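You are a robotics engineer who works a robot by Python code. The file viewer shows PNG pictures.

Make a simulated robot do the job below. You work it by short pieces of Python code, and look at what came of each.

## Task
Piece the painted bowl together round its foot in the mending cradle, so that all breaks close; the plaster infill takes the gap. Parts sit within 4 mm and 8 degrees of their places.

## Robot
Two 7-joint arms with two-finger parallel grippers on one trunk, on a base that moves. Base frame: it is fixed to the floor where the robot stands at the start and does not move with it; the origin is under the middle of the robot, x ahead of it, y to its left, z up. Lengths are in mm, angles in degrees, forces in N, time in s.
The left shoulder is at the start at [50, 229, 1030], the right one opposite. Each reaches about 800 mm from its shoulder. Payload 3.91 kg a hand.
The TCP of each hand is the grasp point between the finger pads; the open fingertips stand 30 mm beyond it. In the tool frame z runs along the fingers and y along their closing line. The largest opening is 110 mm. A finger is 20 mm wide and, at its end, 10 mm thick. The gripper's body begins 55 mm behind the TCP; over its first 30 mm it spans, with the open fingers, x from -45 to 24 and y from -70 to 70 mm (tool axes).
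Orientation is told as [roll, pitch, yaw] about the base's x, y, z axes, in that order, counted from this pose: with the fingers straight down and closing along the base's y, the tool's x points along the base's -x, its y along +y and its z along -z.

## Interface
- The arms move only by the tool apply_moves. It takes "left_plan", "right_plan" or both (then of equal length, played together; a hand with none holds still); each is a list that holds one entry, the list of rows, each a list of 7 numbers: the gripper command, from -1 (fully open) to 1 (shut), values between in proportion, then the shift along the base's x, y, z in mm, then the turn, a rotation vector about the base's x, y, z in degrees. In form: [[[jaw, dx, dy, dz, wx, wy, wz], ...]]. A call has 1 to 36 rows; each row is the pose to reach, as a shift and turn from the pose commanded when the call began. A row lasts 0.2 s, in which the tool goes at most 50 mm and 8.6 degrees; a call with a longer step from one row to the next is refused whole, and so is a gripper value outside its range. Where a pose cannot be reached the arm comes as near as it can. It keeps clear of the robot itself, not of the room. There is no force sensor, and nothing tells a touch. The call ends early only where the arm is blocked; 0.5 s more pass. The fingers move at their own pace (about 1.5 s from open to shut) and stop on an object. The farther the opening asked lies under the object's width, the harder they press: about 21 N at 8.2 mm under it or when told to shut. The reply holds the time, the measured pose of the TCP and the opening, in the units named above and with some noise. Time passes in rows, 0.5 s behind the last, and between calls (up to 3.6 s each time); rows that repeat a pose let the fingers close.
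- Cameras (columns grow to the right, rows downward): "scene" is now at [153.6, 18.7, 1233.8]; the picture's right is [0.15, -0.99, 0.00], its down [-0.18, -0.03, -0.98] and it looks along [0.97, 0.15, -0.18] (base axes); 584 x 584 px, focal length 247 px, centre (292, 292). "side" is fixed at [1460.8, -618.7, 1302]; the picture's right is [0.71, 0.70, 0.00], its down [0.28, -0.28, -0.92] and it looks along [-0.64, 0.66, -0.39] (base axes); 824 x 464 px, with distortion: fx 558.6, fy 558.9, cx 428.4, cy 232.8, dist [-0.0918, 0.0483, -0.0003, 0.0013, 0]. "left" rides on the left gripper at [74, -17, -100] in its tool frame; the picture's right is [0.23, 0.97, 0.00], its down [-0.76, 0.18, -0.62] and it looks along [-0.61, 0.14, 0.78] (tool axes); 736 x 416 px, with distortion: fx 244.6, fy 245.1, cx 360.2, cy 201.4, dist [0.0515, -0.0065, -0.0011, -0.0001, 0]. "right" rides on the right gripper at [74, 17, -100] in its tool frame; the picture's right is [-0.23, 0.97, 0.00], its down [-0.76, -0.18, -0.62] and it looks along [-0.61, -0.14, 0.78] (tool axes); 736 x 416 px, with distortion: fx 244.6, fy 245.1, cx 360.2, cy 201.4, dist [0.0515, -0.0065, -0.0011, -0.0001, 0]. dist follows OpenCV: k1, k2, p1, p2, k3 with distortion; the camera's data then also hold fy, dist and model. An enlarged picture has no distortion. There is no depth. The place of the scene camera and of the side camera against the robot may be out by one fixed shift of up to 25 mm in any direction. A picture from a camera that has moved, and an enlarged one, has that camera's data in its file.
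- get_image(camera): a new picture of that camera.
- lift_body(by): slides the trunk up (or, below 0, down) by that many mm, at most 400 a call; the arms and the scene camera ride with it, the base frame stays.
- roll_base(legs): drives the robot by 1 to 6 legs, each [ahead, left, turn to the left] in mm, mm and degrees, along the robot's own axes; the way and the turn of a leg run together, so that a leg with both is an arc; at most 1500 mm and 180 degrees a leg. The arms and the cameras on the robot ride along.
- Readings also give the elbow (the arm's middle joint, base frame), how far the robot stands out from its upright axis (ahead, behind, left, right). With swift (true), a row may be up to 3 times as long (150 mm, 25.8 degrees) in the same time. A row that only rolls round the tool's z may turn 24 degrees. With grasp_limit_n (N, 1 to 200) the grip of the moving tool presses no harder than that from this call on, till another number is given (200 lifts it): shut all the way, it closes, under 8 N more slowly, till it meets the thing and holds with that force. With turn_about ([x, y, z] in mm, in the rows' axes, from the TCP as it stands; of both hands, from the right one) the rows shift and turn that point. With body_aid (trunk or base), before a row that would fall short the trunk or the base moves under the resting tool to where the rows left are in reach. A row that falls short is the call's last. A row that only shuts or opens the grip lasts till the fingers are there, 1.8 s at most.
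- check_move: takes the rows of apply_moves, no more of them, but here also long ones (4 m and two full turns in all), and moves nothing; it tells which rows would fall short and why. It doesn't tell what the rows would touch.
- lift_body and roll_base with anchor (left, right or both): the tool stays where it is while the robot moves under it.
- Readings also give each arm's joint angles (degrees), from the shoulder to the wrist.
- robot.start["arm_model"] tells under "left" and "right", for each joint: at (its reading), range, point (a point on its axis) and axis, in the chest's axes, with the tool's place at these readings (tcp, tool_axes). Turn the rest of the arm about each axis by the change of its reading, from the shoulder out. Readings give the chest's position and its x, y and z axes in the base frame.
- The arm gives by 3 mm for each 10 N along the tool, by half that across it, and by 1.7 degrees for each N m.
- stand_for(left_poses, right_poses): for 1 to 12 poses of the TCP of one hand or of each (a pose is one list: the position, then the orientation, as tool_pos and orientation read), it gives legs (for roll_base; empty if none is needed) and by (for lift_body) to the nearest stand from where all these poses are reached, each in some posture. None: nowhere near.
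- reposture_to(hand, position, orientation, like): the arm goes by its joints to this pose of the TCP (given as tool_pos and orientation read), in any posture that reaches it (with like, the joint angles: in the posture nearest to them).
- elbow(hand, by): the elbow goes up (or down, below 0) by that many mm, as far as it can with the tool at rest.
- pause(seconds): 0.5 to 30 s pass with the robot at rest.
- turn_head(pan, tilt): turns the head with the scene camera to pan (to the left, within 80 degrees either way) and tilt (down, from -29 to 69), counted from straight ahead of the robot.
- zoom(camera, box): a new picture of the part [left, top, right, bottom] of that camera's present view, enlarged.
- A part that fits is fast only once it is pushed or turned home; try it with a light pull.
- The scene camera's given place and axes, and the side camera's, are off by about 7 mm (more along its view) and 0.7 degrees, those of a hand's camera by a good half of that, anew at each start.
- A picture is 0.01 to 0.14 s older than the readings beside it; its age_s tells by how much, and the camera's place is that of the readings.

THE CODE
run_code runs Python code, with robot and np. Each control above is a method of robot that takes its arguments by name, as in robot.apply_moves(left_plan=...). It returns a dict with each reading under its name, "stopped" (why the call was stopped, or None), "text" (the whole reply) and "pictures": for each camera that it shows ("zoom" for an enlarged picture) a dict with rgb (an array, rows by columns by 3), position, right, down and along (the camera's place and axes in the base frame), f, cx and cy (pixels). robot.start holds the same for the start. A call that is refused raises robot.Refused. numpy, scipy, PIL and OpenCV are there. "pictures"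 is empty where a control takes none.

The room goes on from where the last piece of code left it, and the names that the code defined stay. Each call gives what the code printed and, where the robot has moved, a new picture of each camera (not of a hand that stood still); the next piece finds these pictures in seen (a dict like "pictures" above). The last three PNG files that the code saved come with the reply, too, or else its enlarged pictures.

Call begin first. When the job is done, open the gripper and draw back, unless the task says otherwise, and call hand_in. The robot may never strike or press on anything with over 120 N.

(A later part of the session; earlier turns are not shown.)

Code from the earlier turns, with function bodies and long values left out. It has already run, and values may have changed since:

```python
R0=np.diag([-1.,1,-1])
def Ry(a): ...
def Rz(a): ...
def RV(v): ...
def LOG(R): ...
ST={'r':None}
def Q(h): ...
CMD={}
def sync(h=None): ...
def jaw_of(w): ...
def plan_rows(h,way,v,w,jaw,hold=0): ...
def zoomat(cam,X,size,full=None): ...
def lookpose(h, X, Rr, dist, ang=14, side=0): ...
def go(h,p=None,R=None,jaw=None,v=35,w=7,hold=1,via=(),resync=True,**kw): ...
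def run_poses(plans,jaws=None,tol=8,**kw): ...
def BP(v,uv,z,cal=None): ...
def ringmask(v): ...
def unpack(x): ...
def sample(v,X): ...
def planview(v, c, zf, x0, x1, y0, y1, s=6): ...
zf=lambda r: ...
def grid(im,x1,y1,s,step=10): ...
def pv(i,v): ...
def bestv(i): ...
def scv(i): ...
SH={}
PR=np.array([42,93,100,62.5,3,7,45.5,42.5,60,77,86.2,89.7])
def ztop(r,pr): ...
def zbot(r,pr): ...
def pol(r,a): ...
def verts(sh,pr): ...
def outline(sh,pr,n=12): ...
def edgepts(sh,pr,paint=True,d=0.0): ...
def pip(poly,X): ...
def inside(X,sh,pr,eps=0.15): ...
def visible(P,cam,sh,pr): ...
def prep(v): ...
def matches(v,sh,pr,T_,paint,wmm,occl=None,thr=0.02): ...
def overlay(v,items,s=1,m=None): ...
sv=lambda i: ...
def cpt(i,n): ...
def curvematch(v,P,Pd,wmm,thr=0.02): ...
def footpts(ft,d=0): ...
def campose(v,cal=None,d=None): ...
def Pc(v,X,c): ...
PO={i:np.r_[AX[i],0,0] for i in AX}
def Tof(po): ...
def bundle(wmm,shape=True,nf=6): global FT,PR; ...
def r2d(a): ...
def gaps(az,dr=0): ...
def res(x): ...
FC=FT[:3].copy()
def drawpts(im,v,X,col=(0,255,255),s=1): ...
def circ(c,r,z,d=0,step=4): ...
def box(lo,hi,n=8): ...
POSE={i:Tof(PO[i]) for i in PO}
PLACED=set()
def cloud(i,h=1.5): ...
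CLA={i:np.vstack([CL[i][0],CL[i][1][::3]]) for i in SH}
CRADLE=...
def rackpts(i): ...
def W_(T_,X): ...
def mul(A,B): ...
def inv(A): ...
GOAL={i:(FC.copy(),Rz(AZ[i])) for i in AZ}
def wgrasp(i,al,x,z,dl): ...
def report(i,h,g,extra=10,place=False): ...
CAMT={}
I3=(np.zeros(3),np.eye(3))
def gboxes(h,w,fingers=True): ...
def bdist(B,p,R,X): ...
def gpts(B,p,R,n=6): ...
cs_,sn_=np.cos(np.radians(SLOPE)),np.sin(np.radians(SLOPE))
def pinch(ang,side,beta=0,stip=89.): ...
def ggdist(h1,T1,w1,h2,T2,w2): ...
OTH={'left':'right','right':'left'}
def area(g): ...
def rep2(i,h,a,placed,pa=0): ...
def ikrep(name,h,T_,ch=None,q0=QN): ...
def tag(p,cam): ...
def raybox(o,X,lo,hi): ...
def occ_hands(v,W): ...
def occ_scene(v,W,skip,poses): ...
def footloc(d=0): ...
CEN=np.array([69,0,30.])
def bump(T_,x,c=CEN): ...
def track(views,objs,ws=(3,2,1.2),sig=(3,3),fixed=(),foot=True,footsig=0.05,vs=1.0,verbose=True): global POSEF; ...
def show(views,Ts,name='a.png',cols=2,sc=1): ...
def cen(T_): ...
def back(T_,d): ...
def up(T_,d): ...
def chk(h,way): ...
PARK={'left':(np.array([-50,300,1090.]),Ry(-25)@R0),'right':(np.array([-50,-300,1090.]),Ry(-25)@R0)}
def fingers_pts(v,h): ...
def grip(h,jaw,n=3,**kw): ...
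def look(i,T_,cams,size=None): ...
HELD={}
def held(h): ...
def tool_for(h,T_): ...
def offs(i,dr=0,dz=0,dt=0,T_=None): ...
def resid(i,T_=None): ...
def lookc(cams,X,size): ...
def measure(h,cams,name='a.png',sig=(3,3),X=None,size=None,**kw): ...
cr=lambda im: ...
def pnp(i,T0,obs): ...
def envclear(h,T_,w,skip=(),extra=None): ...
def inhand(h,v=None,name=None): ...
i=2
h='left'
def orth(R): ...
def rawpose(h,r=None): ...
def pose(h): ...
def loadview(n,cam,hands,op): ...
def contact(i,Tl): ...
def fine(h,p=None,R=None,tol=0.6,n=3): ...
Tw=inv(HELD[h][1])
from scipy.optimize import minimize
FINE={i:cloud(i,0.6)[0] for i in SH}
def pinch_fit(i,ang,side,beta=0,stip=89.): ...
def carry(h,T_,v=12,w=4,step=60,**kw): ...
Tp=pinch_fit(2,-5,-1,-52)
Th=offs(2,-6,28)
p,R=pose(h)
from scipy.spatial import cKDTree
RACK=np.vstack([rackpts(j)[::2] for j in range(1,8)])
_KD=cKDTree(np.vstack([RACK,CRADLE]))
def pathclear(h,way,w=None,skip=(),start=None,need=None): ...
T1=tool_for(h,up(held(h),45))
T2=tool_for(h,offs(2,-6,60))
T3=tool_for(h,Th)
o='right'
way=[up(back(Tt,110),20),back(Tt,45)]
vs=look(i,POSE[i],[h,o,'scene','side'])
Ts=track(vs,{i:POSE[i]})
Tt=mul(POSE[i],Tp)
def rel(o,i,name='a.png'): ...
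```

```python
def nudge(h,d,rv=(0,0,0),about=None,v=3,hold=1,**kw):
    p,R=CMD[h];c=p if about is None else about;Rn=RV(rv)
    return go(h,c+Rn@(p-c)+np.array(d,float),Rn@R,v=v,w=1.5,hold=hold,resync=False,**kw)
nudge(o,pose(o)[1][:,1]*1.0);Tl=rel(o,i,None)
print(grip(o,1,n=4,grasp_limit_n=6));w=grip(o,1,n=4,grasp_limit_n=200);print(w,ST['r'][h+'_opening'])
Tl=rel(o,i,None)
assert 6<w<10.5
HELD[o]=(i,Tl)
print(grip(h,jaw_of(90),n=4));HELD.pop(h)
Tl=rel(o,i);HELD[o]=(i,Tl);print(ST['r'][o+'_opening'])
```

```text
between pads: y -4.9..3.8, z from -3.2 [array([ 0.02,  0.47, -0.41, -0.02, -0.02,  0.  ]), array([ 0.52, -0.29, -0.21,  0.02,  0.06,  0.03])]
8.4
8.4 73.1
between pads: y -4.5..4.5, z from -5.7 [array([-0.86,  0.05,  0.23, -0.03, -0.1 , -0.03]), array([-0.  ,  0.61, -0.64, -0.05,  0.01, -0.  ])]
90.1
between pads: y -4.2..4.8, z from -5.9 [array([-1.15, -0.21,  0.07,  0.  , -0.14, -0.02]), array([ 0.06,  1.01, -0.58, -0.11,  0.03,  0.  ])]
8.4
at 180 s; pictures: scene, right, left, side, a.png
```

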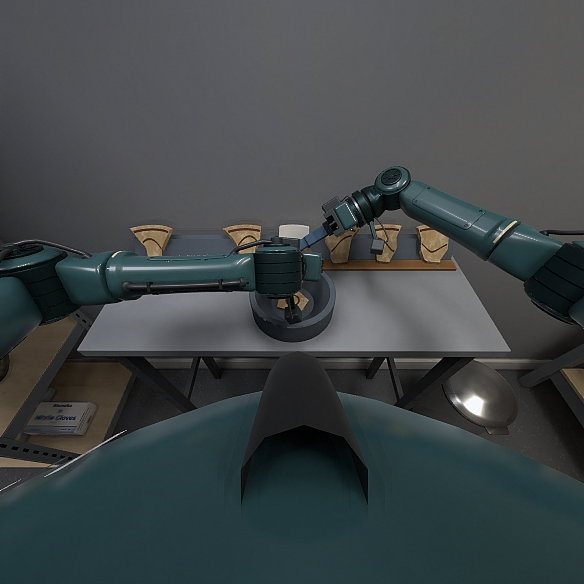

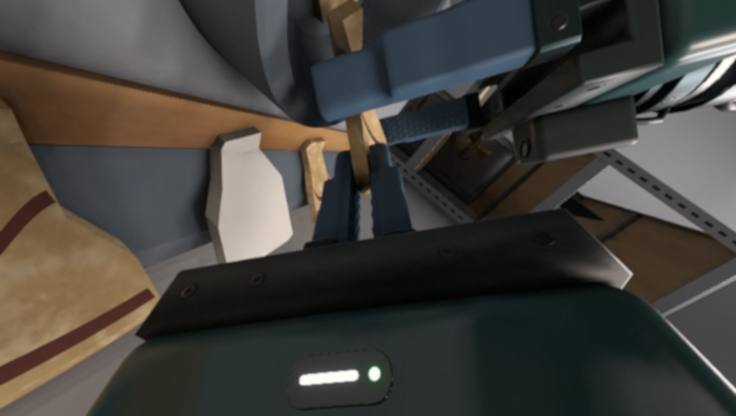

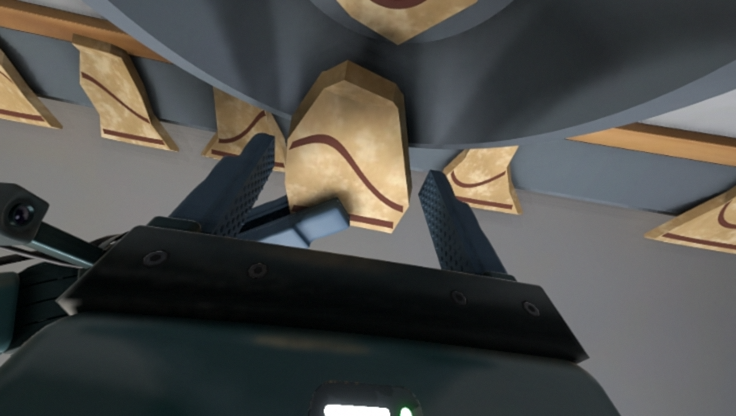

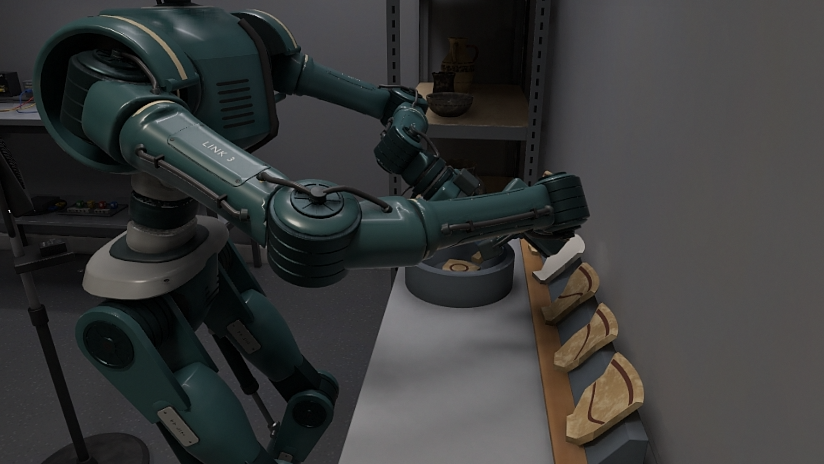

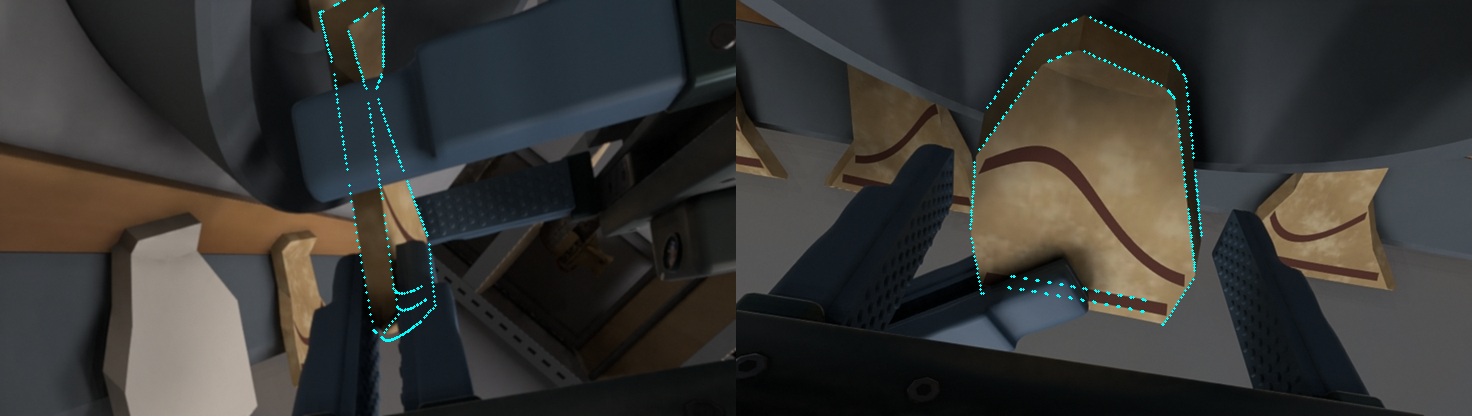

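```python
p,R=pose(h);way=[(p-R[:,2]*50,R),(p-R[:,2]*60+[0,60,70],R)]
Rl=Rz(-70)@Ry(-22)@R0;Tv=(lookpose(h,FC+[35,0,10],Rl,265,14),Rl);way.append(Tv);print(Tv[0]);ikrep('view',h,Tv)
pathclear(h,way,need=5)
go(h,*way[0],v=12);go(h,*way[2],via=[way[1]],v=25,jaw=-1)
def measure(h,cams,name='a.png',sig=(2,2),X=None,size=175,fixed=None,**kw):
    i=HELD[h][0];T_=held(h);POSE[i]=T_
    X=(cen(T_)*0.62+FC*0.38) if X is None else X
    vs=[zoomat(c,cen(T_),140) if c==h else zoomat(c,X,size) for c in cams]
    Ts=track(vs,{i:T_},sig=sig,fixed=sorted(PLACED) if fixed is None else fixed,**kw);POSE[i]=Ts[i]
    if h in cams:
        t,Rc=campose(vs[cams.index(h)]);ph=mul((t,orth(Rc)),inv(CAMT[h]))
    else: ph=pose(h)
    HELD[h]=(i,mul(inv(ph),Ts[i]));measure.ph=ph
    if name: show(vs,Ts,name)
    print('off its place (radial, tangential, up), turn:',*resid(i))
    return vs
vs=measure(o,[o,h,'scene','side'])
```

```text
[  34.38   57.64 1032.13]
view           l [ 88.  33. -82.  98.  91. -75.  -5.] err 0.0 marg 40 elbow [-135.  386. 1175.] wrist [  10.  125. 1208.]
clear left {'wall': 128.7, 'table': 78.8, 'fix': 23.2, 'hand': 26.9, 'sherd': 8.0}
   right [-1.38 -0.6  -0.55  0.09 -0.2  -0.1 ]  2:60/72 foot:3/3
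   left [-0.15  0.28  0.3   0.01  0.    0.07]  2:110/110 foot:88/88
   scene [-0.02  0.03  0.31 -0.   -0.   -0.02]  2:87/89 foot:90/90
   side [ 0.13  0.04 -0.03 -0.    0.01 -0.  ]  2:4/4 foot:49/58
 obj 2 moved [ 0.22  0.42 -3.07 -0.36  0.3  -0.27] sd [0.13 0.11 0.14 0.11 0.14 0.14]
off its place (radial, tangential, up), turn: [-5.58  1.51 27.5 ] [-0.16  0.6  -0.2 ]
at 184 s; pictures: scene, left, side, a.png
```

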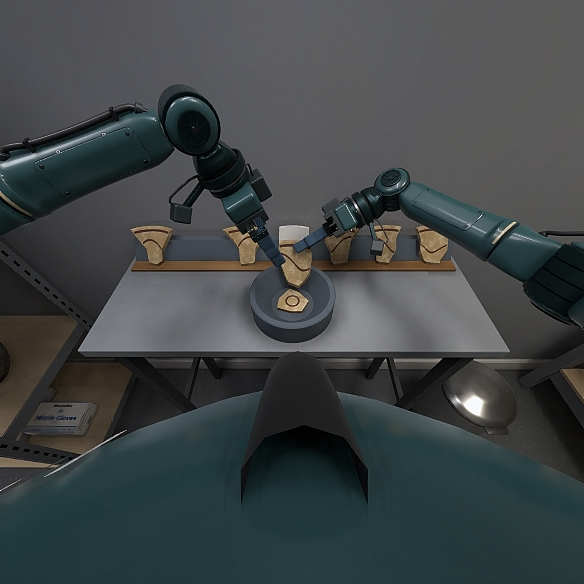

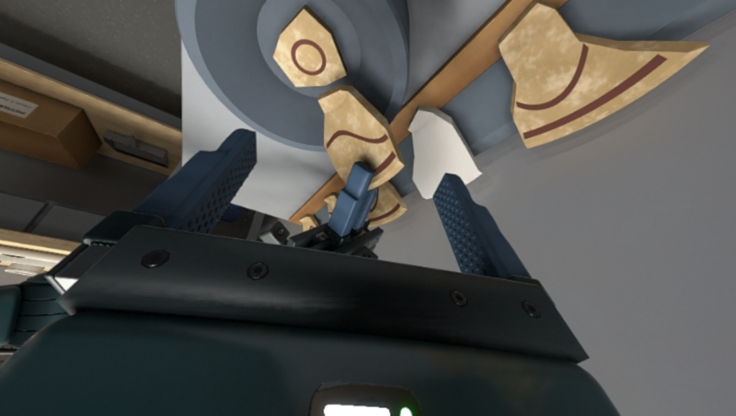

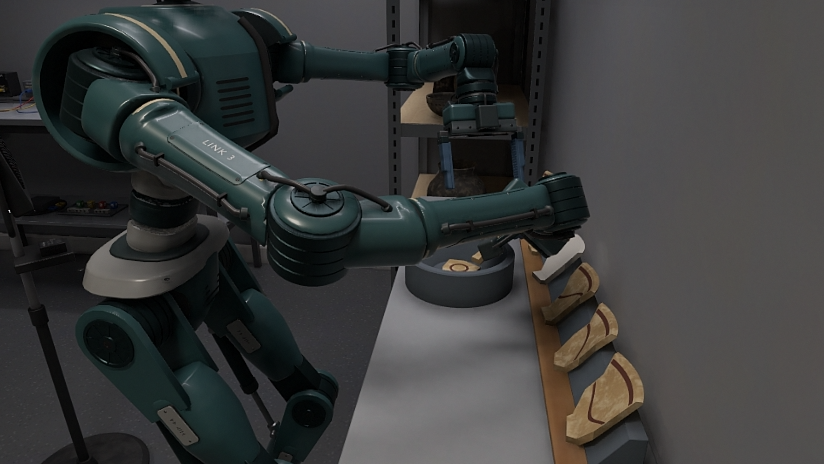

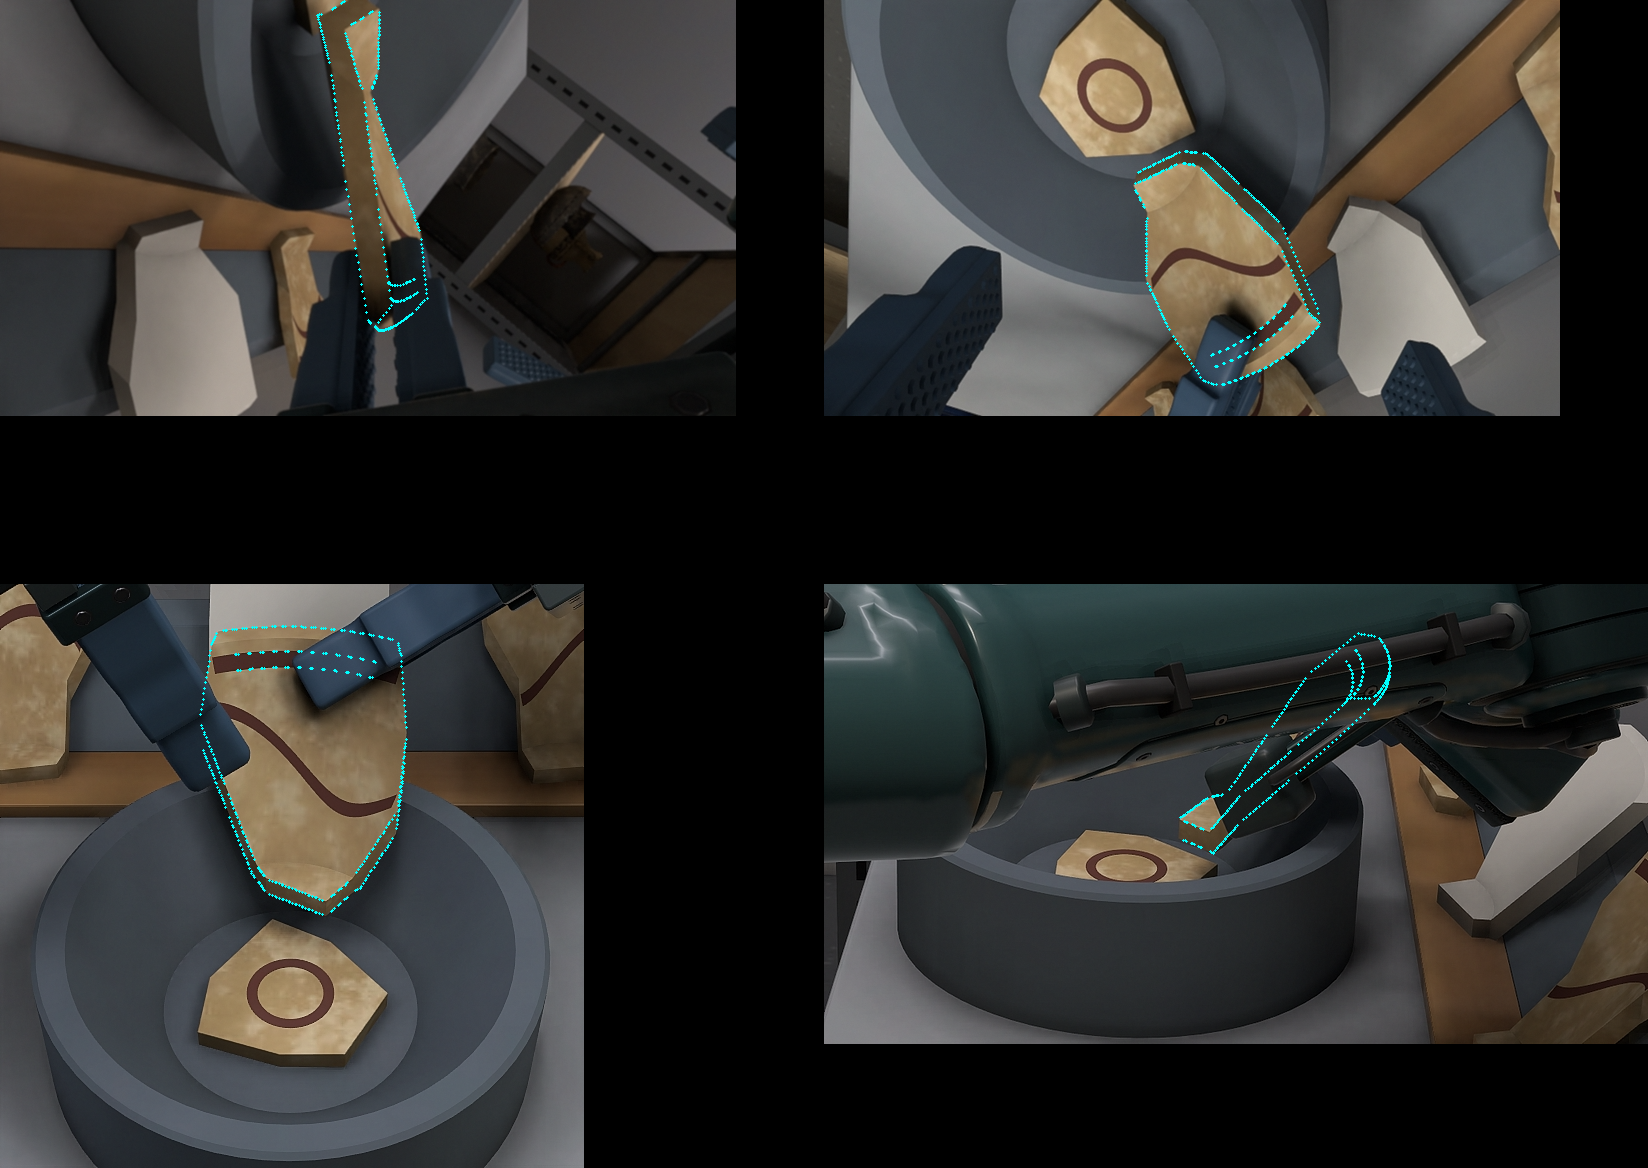

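```python
def meas(h,cams=None,name=None,verbose=False,sig=(2,2),size=175,loose=(),**kw):
    """fit the held sherd (and any placed ones in loose) against the foot"""
    i=HELD[h][0];T_=POSE[i];X=cen(T_)*0.62+FC*0.38
    vs=[zoomat(c,X,size) for c in(cams or[OTH[h],'scene','side'])]
    objs={i:T_};objs.update({j:POSE[j] for j in loose});sg={j:(.7,.7) for j in loose};sg[i]=sig
    Ts=track(vs,objs,sig=sg,fixed=[j for j in sorted(PLACED) if j not in loose],verbose=verbose,**kw)
    d=GOAL[i][1].T@(cen(Ts[i])-cen(T_))
    for j in loose: print('   sherd',j,'moved',(cen(Ts[j])-cen(POSE[j])).round(2),'now',*resid(j,Ts[j]))
    POSE.update(Ts);HELD[h]=(i,mul(inv(pose(h)),Ts[i]))
    if name: show(vs,Ts,name)
    print('  s%d off:'%i,*resid(i),'unexpected',d.round(2),'open',ST['r'][h+'_opening'])
    return vs
def servo(h,T_,v=3,hold=1,**kw):
    i=HELD[h][0];D=mul(T_,inv(POSE[i]));p,R=mul(D,CMD[h])
    go(h,p,orth(R),v=v,w=1.5,hold=hold,resync=False);POSE[i]=T_
    return meas(h,**kw)
meas(o)
servo(o,offs(i,3,15));servo(o,offs(i,3,10));servo(o,offs(i,2.2,6));servo(o,offs(i,1.0,2.5));vs=servo(o,offs(i,1.0,2.5),name='a.png',verbose=True)
```

```text
s2 off: [-5.46  1.43 27.35] [-0.33  0.49 -0.49] unexpected [ 0.12 -0.07 -0.15] open 8.4
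  s2 off: [ 1.77 -0.11 15.22] [ 0.22  0.   -0.  ] unexpected [-1.23 -0.11  0.22] open 8.4
  s2 off: [3.48 0.89 9.73] [ 0.17  0.03 -0.08] unexpected [ 0.48  0.89 -0.27] open 8.4
  s2 off: [ 2.11 -0.66  5.6 ] [-0.43 -0.13 -0.15] unexpected [-0.09 -0.66 -0.4 ] open 8.4
  s2 off: [1.68 0.54 3.6 ] [ 0.02 -0.03  0.38] unexpected [0.68 0.54 1.1 ] open 8.4
   left [-0.29  0.12 -0.23 -0.01 -0.05 -0.02]  2:101/101 foot:90/90
   scene [-0.04  0.02 -0.04 -0.01 -0.   -0.  ]  2:86/86 foot:90/90
   side [0. 0. 0. 0. 0. 0.] 
 obj 2 moved [-0.84 -0.29 -0.54  0.02  0.47 -0.19] sd [0.16 0.12 0.2  0.17 0.26 0.22]
  s2 off: [ 0.2  -0.39  1.96] [-0.04  0.47 -0.19] unexpected [-0.8  -0.39 -0.54] open 8.4
at 188 s; pictures: scene, right, side, a.png
```

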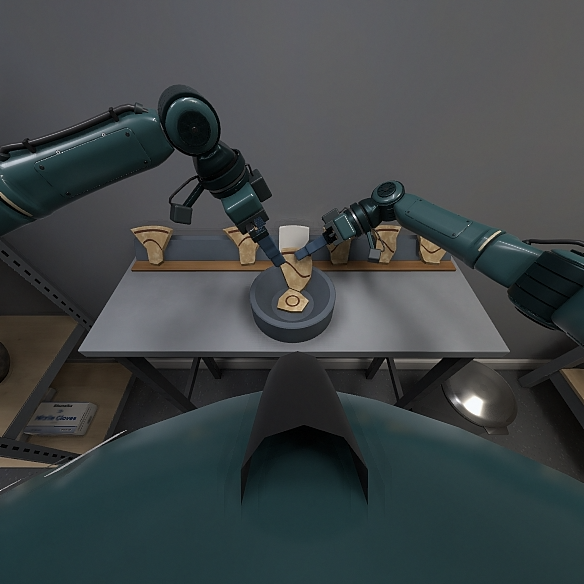

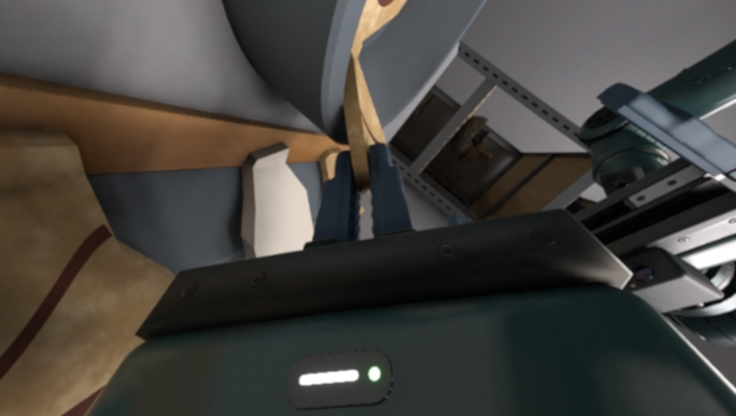

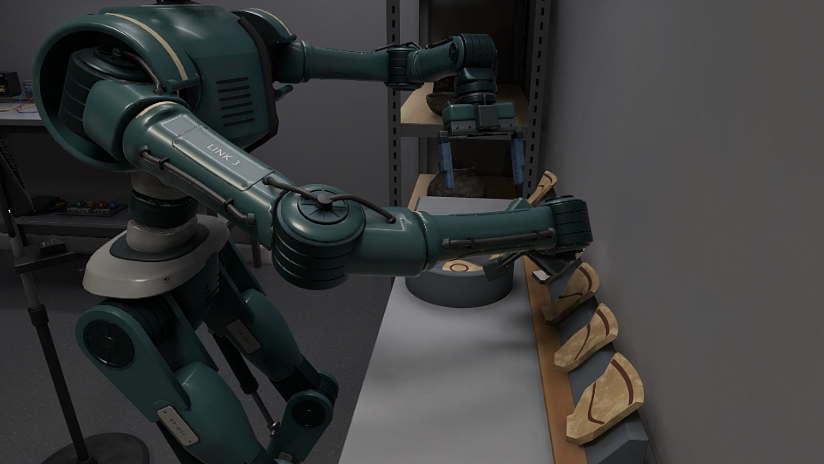

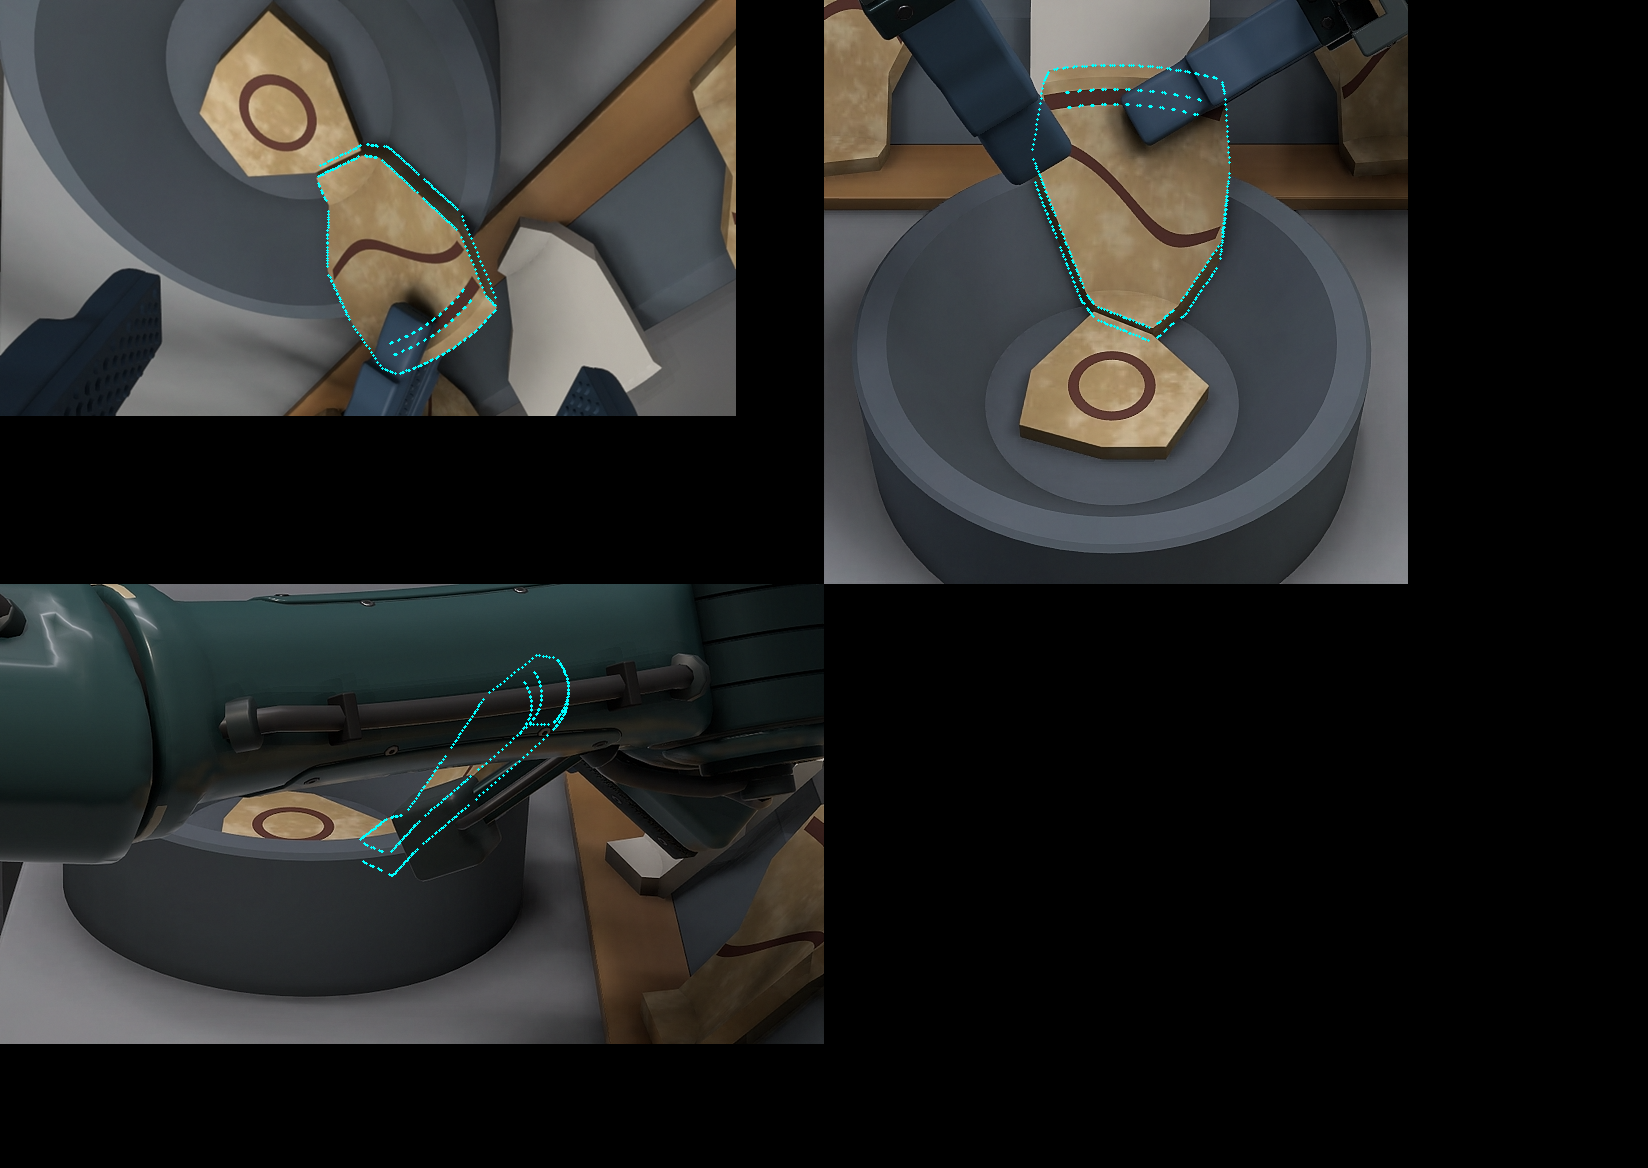

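```python
EST={}
def blend(A,B,k):
    R=RV(k*LOG(B[1]@A[1].T))@A[1];c=cen(A)*(1-k)+cen(B)*k;return c-R@CEN,R
def servo(h,T_,v=3,hold=1,k=0.35,**kw):
    i=HELD[h][0];E=EST.get(h,POSE[i]);D=mul(T_,inv(E));p,R=mul(D,CMD[h])
    go(h,p,orth(R),v=v,w=1.5,hold=hold,resync=False);POSE[i]=T_
    vs=meas(h,**kw);EST[h]=blend(T_,POSE[i],k);return vs
EST[o]=blend(offs(i,1,2.5),POSE[i],0.5)
servo(o,offs(i,0.2,0.8));servo(o,offs(i,0,0.1))
```

```text
s2 off: [-0.22  0.4   1.09] [-0.02  0.06 -0.12] unexpected [-0.42  0.4   0.29] open 8.4
  s2 off: [-0.69  0.4   0.53] [ 0.01  0.05 -0.09] unexpected [-0.69  0.4   0.43] open 8.4
at 190 s; pictures: scene, side, 512_zoom.png, 514_zoom.png, 516_zoom.png
```

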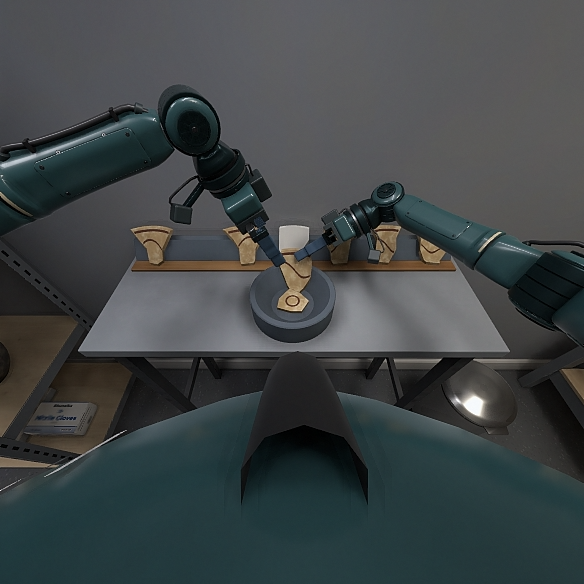

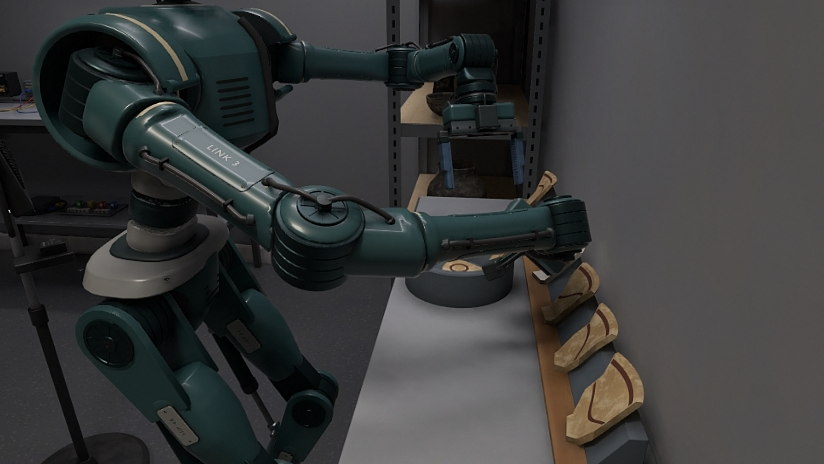

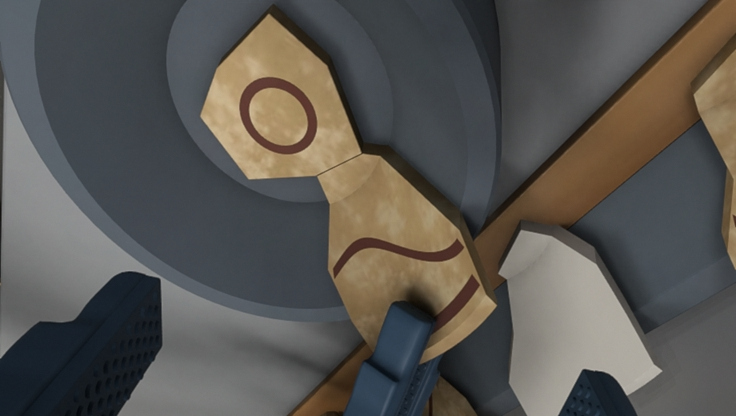

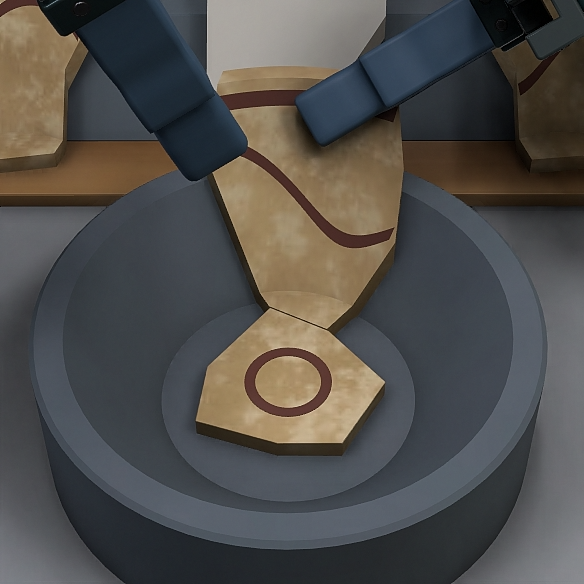

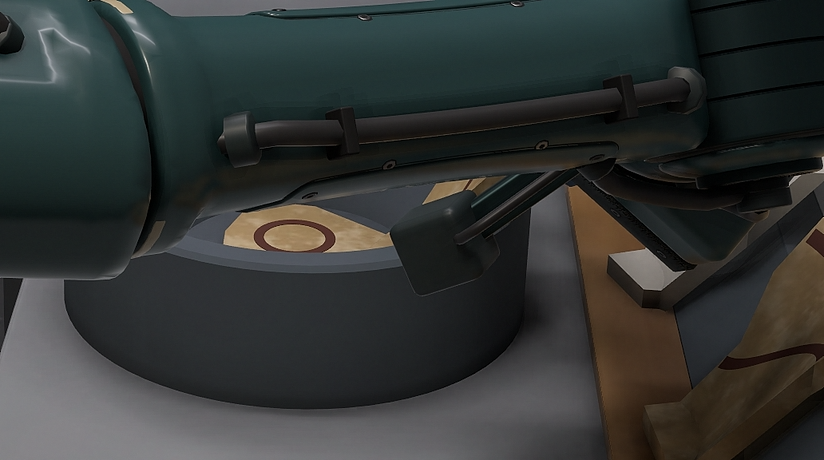

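```python
servo(o,offs(i,0.1,0.0))
print(grip(o,jaw_of(19),n=4));vs=meas(o,name='a.png',verbose=True,footsig=0.5)
```

```text
s2 off: [-0.7   0.4   0.51] [ 0.01  0.12 -0.1 ] unexpected [-0.8   0.4   0.51] open 8.4
19.3
   left [-0.17  0.21 -0.18 -0.02 -0.03  0.01]  2:92/104 foot:84/90
   scene [-0.03 -0.08 -0.05  0.   -0.   -0.  ]  2:81/81 foot:90/90
   side [0. 0. 0. 0. 0. 0.] 
 obj 2 moved [-0.11  0.03 -0.2  -0.2  -0.04  0.13] sd [0.37 0.34 0.21 0.18 0.26 0.23]
 foot moved [0.12 0.   0.06] [0.34 0.33 0.26]
  s2 off: [-0.82  0.42  0.31] [-0.19  0.05  0.03] unexpected [-0.12  0.02 -0.2 ] open 19.3
at 191 s; pictures: scene, right, side, a.png
```

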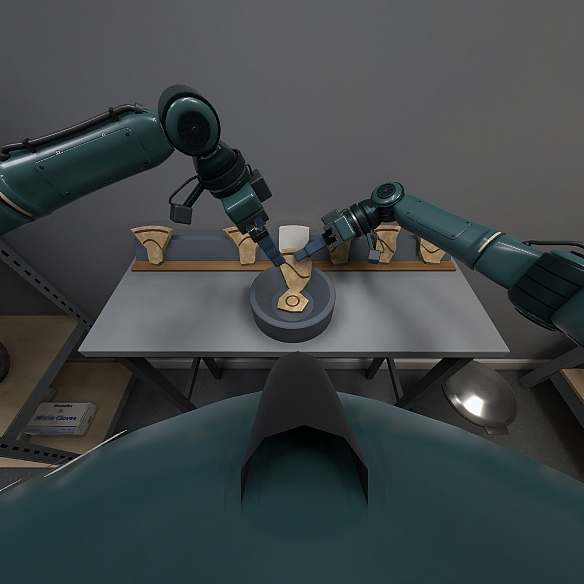

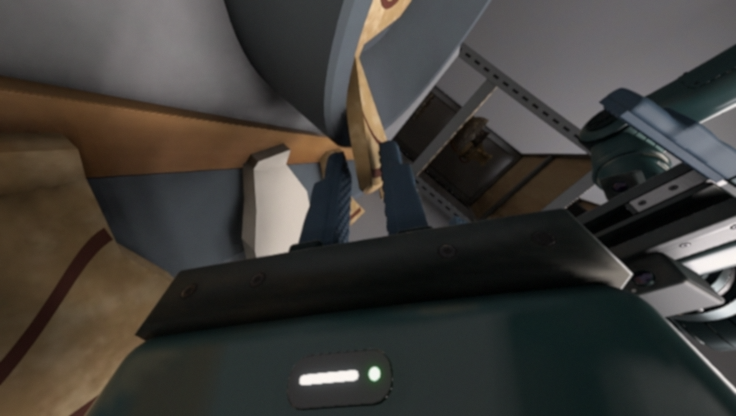

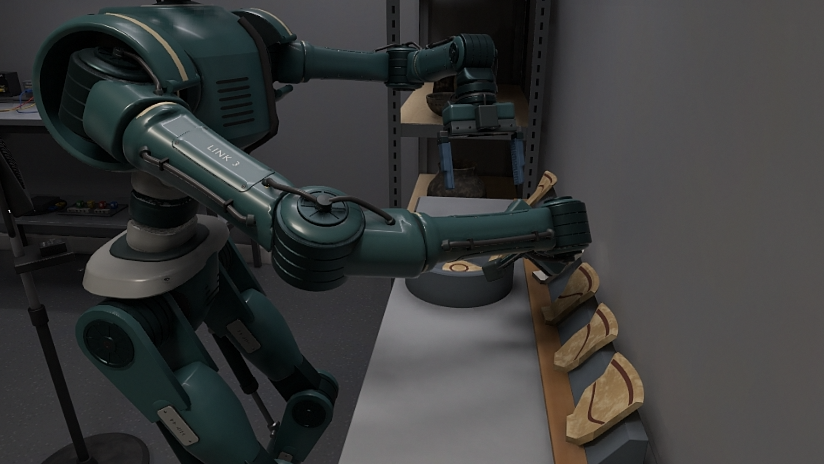

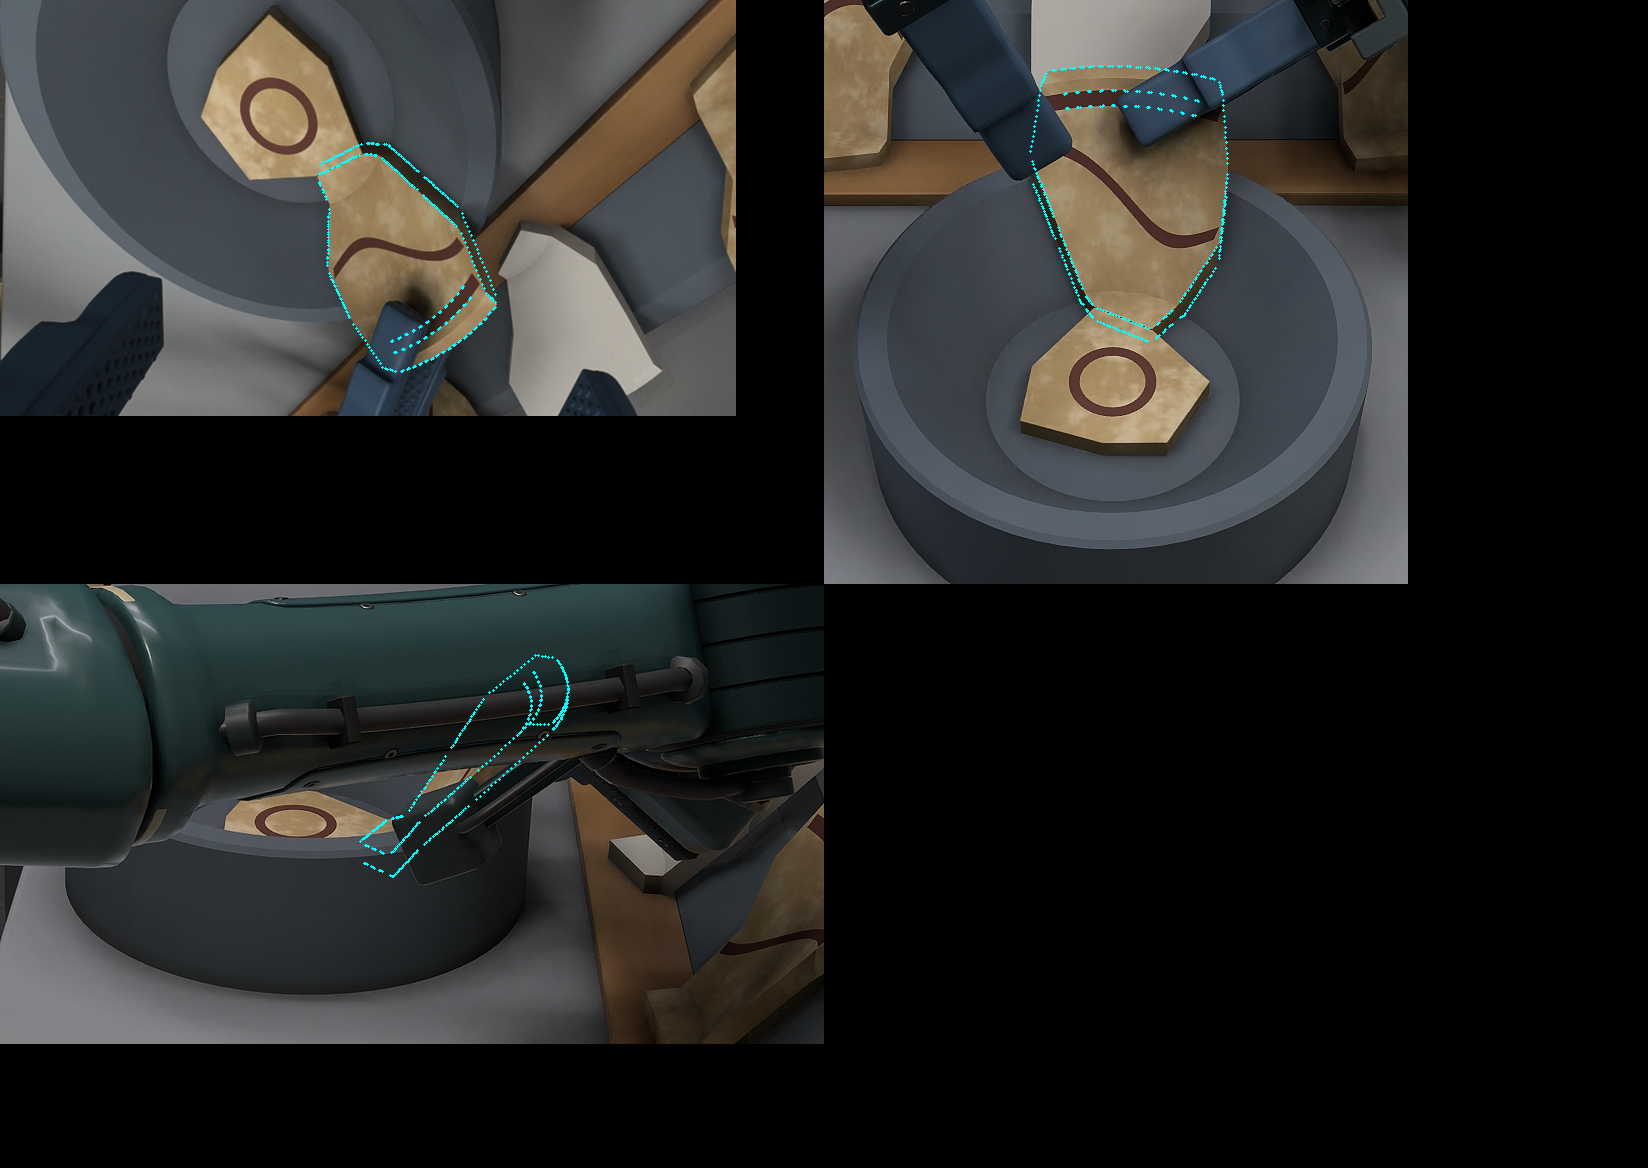

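```python
PLACED.add(i);HELD.pop(o);EST.pop(o)
p,R=pose(o);way=[(p-R[:,2]*45,R),(p-R[:,2]*60+[-40,-30,50],R)]
pathclear(o,way,need=2.5)
go(o,*way[0],v=6);go(o,*way[1],v=20)
way=[PARK[o]];pathclear(o,way,need=10);go(o,*PARK[o])
def rest(cams,ids,name='a.png',size=215,X=None,sig=(1,1),**kw):
    vs=[zoomat(c,FC+[0,0,25] if X is None else X,size) for c in cams]
    Ts=track(vs,{j:POSE[j] for j in ids},sig=sig,fixed=[j for j in sorted(PLACED) if j not in ids],**kw);POSE.update(Ts)
    for j in ids: print('s%d at rest'%j,*resid(j))
    if name: show(vs,Ts,name)
    return vs
vs=rest(['left','scene','side'],[2],name=None,X=FC+[35,0,20],size=175)
def rackclear(i,T_,w):
    # analytic distance of the fingers from the rack's slope, top and ledge
    G=W_(inv((PO[i][:3],Rz(-.59))),gpts(gboxes('left',w)[:6],*T_,1.5))
    n=-sn_*G[:,0]+cs_*G[:,2]-(-sn_*PR[6]-cs_*PR[5]);return np.minimum(np.maximum(n,G[:,2]-35.6),G[:,2]+PR[5]).min()
def deepest(i,al,x,dl,cl=0.6,maxz=None):
    lo,hi=-8.,60.
    for k in range(12):
        z=(lo+hi)/2;R=Rz(dl)@Ry(-al)@R0;T_=mul(POSE[i],(Rz(dl)@np.array([x,0,z])-30*R[:,2],R))
        if rackclear(i,T_,80)<cl: lo=z
        else: hi=z
    return (al,x,round(hi,1),dl)
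for i_,h_,dl,xs,als,pl in[(3,'left',-2.2,(50,52,54),(35,40,44),[2]),(5,'right',-2.6,(50,52),(25,),[2,3]),(5,'right',0.5,(64,66),(28,33),[2,3]),(6,'right',-1.5,(59,62),(50,),[2,3,5]),(4,'right',-2,(76,80),(40,),[2,3,5,6]),(7,'left',1,(66,68),(48,),[2]),(1,'left',0.6,(53,55),(50,),[2])]:
    for al in als:
        for x in xs: rep2(i_,h_,deepest(i_,al,x,dl),pl)
```

```text
clear right {'wall': 28.1, 'table': 61.1, 'fix': 11.6, 'hand': 86.8, 'sherd': 5.0}
clear right {'wall': 81.4, 'table': 136.9, 'fix': 89.1, 'hand': 118.1, 'sherd': 86.6}
   left [-0.33  0.25 -0.21 -0.02 -0.02  0.01]  2:113/128 foot:84/90
   scene [ 0.   -0.06  0.17 -0.   -0.    0.  ]  2:104/108 foot:85/90
   side [ 0.12  0.04 -0.05 -0.    0.01  0.  ]  2:90/99 foot:62/70
 obj 2 moved [-0.04 -0.03 -0.16  0.19  0.04  0.21] sd [0.09 0.1  0.08 0.1  0.1  0.12]
s2 at rest [-0.85  0.39  0.15] [-0.    0.11  0.24]
3 (35, 50, 3.4, -2.2) {'w': 41.6, 'self': 5.0, 'rack': 1.1, 'cradle': 12.0, 'wall': 71.0, 'nb': 18.4, 'cA': 'x -10..-2 z 21..30', 'cB': 'x -10..2 z 21..30', 'bowl': 18.8, 'hand': 37.9}
3 (35, 52, 6.0, -2.2) {'w': 42.8, 'self': 4.0, 'rack': 1.0, 'cradle': 14.0, 'wall': 69.0, 'nb': 18.9, 'cA': 'x -10..-7 z 26..30', 'cB': 'x -10..-6 z 25..30', 'bowl': 19.3, 'hand': 36.9}
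3 (35, 54, 8.6, -2.2) {'w': 47.2, 'self': 4.1, 'rack': 1.1, 'cradle': 17.0, 'wall': 67.0, 'nb': 19.4, 'cA': 'x -10..-9 z 28..29', 'cB': 'x -10..-9 z 28..28', 'bowl': 19.8, 'hand': 35.5}
3 (40, 50, 2.0, -2.2) {'w': 41.5, 'self': 5.0, 'rack': 1.0, 'cradle': -1.0, 'wall': 72.0, 'nb': 17.5, 'cA': 'x -10..-2 z 22..30', 'cB': 'x -10..2 z 21..30', 'bowl': 17.9, 'hand': 43.0}
3 (40, 52, 4.6, -2.2) {'w': 41.9, 'self': 4.2, 'rack': 1.1, 'cradle': 1.0, 'wall': 70.0, 'nb': 17.8, 'cA': 'x -10..-1 z 22..30', 'cB': 'x -10..2 z 21..30', 'bowl': 18.2, 'hand': 40.3}
3 (40, 54, 7.2, -2.2) {'w': 45.4, 'self': 4.0, 'rack': 1.0, 'cradle': 4.0, 'wall': 68.0, 'nb': 18.2, 'cA': 'x -10..-9 z 28..29', 'cB': 'x -10..-9 z 28..29', 'bowl': 18.6, 'hand': 38.3}
3 (44, 50, 0.9, -2.2) {'w': 41.4, 'self': 5.0, 'rack': 1.1, 'cradle': -2.0, 'wall': 72.0, 'nb': 17.4, 'cA': 'x -10..-1 z 22..30', 'cB': 'x -10..3 z 21..30', 'bowl': 17.9, 'hand': 45.9}
3 (44, 52, 3.5, -2.2) {'w': 41.8, 'self': 4.6, 'rack': 1.0, 'cradle': -2.0, 'wall': 70.0, 'nb': 17.5, 'cA': 'x -10..-1 z 22..30', 'cB': 'x -10..3 z 22..30', 'bowl': 17.9, 'hand': 43.0}
3 (44, 54, 6.1, -2.2) {'w': 44.5, 'self': 4.1, 'rack': 1.0, 'cradle': -2.0, 'wall': 68.0, 'nb': 17.5, 'cA': 'x -10..-9 z 28..29', 'cB': 'x -10..-9 z 28..29', 'bowl': 18.0, 'hand': 40.8}
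5 (25, 50, 6.5, -2.6) {'w': 48.5, 'self': 3.9, 'rack': 1.0, 'cradle': 35.0, 'wall': 72.0, 'nb': 8.1, 'cA': 'x -10..-8 z 26..29', 'cB': 'x -10..-5 z 20..30', 'bowl': 3.3, 'hand': 26.2}
5 (25, 52, 9.1, -2.6) {'w': 51.2, 'self': 3.7, 'rack': 1.1, 'cradle': 38.0, 'wall': 70.0, 'nb': 8.2, 'cA': 'x -10..-9 z 27..28', 'cB': 'x -10..-5 z 20..30', 'bowl': 5.6, 'hand': 26.1}
5 (28, 64, 23.0, 0.5) {'w': 65.0, 'self': 4.7, 'rack': 1.0, 'cradle': 49.0, 'wall': 60.0, 'nb': 16.5, 'cA': 'x -10..-9 z 24..25', 'cB': 'x -10..-5 z 19..29', 'bowl': 15.9, 'hand': 29.5}
5 (28, 66, 25.6, 0.5) {'w': 66.8, 'self': 3.6, 'rack': 0.8, 'cradle': 52.0, 'wall': 58.0, 'nb': 19.3, 'cA': 'x -10..-7 z 20..26', 'cB': 'x -10..-9 z 26..26', 'bowl': 19.2, 'hand': 28.1}
5 (33, 64, 21.7, 0.5) {'w': 63.9, 'self': 4.2, 'rack': 0.8, 'cradle': 39.0, 'wall': 60.0, 'nb': 9.7, 'cA': 'x -10..-9 z 25..25', 'cB': 'x -10..-5 z 21..28', 'bowl': 5.6, 'hand': 31.7}
5 (33, 66, 24.3, 0.5) {'w': 65.6, 'self': 3.8, 'rack': 0.9, 'cradle': 41.0, 'wall': 58.0, 'nb': 11.9, 'cA': 'x -10..-8 z 23..25', 'cB': 'x -10..-5 z 22..28', 'bowl': 8.2, 'hand': 31.1}
6 (50, 59, 10.1, -1.5) {'w': 51.8, 'self': 5.0, 'rack': 0.8, 'cradle': 87.0, 'wall': 68.0, 'nb': 38.0, 'cA': 'x -10..4 z 20..27', 'cB': 'x -10..1 z 20..28', 'bowl': 69.0, 'hand': 40.9}
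6 (50, 62, 13.9, -1.5) {'w': 51.8, 'self': 5.0, 'rack': 0.8, 'cradle': 89.0, 'wall': 65.0, 'nb': 37.8, 'cA': 'x -10..9 z 20..27', 'cB': 'x -9..6 z 20..28', 'bowl': 70.1, 'hand': 37.2}
4 (40, 76, 33.5, -2) {'w': 75.1, 'self': 5.0, 'rack': 0.6, 'cradle': 43.0, 'wall': 46.0, 'nb': 9.7, 'cA': 'x -10..10 z 17..27', 'cB': 'x -10..7 z 15..26', 'bowl': 9.7, 'hand': 33.7}
4 (40, 80, 36.8, -2) {'w': 75.1, 'self': 5.0, 'rack': 0.6, 'cradle': 46.0, 'wall': 42.0, 'nb': 14.0, 'cA': 'x -10..10 z 16..26', 'cB': 'x -10..10 z 15..25', 'bowl': 13.8, 'hand': 30.5}
7 (48, 66, 20.6, 1) {'w': 67.7, 'self': 5.0, 'rack': 0.7, 'cradle': 207.0, 'wall': 62.0, 'nb': 38.8, 'cA': 'x -10..10 z 19..27', 'cB': 'x -10..10 z 17..25', 'bowl': 243.9, 'hand': 37.7}
7 (48, 68, 23.2, 1) {'w': 67.9, 'self': 4.3, 'rack': 0.7, 'cradle': 208.0, 'wall': 60.0, 'nb': 38.8, 'cA': 'x -10..10 z 19..27', 'cB': 'x -10..10 z 17..25', 'bowl': 244.1, 'hand': 36.2}
1 (50, 53, 2.8, 0.6) {'w': 39.8, 'self': 4.4, 'rack': 1.0, 'cradle': 196.0, 'wall': 68.0, 'nb': 132.1, 'cA': 'x -10..-1 z 22..29', 'cB': 'x -10..-0 z 21..29', 'bowl': 251.8, 'hand': 46.7}
1 (50, 55, 5.4, 0.6) {'w': 42.8, 'self': 3.9, 'rack': 0.9, 'cradle': 196.0, 'wall': 66.0, 'nb': 131.3, 'cA': 'x -10..-9 z 28..29', 'cB': 'x -10..-9 z 28..29', 'bowl': 251.8, 'hand': 44.4}
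at 198 s; pictures: scene, right, side, 544_zoom.png, 546_zoom.png, 548_zoom.png
```

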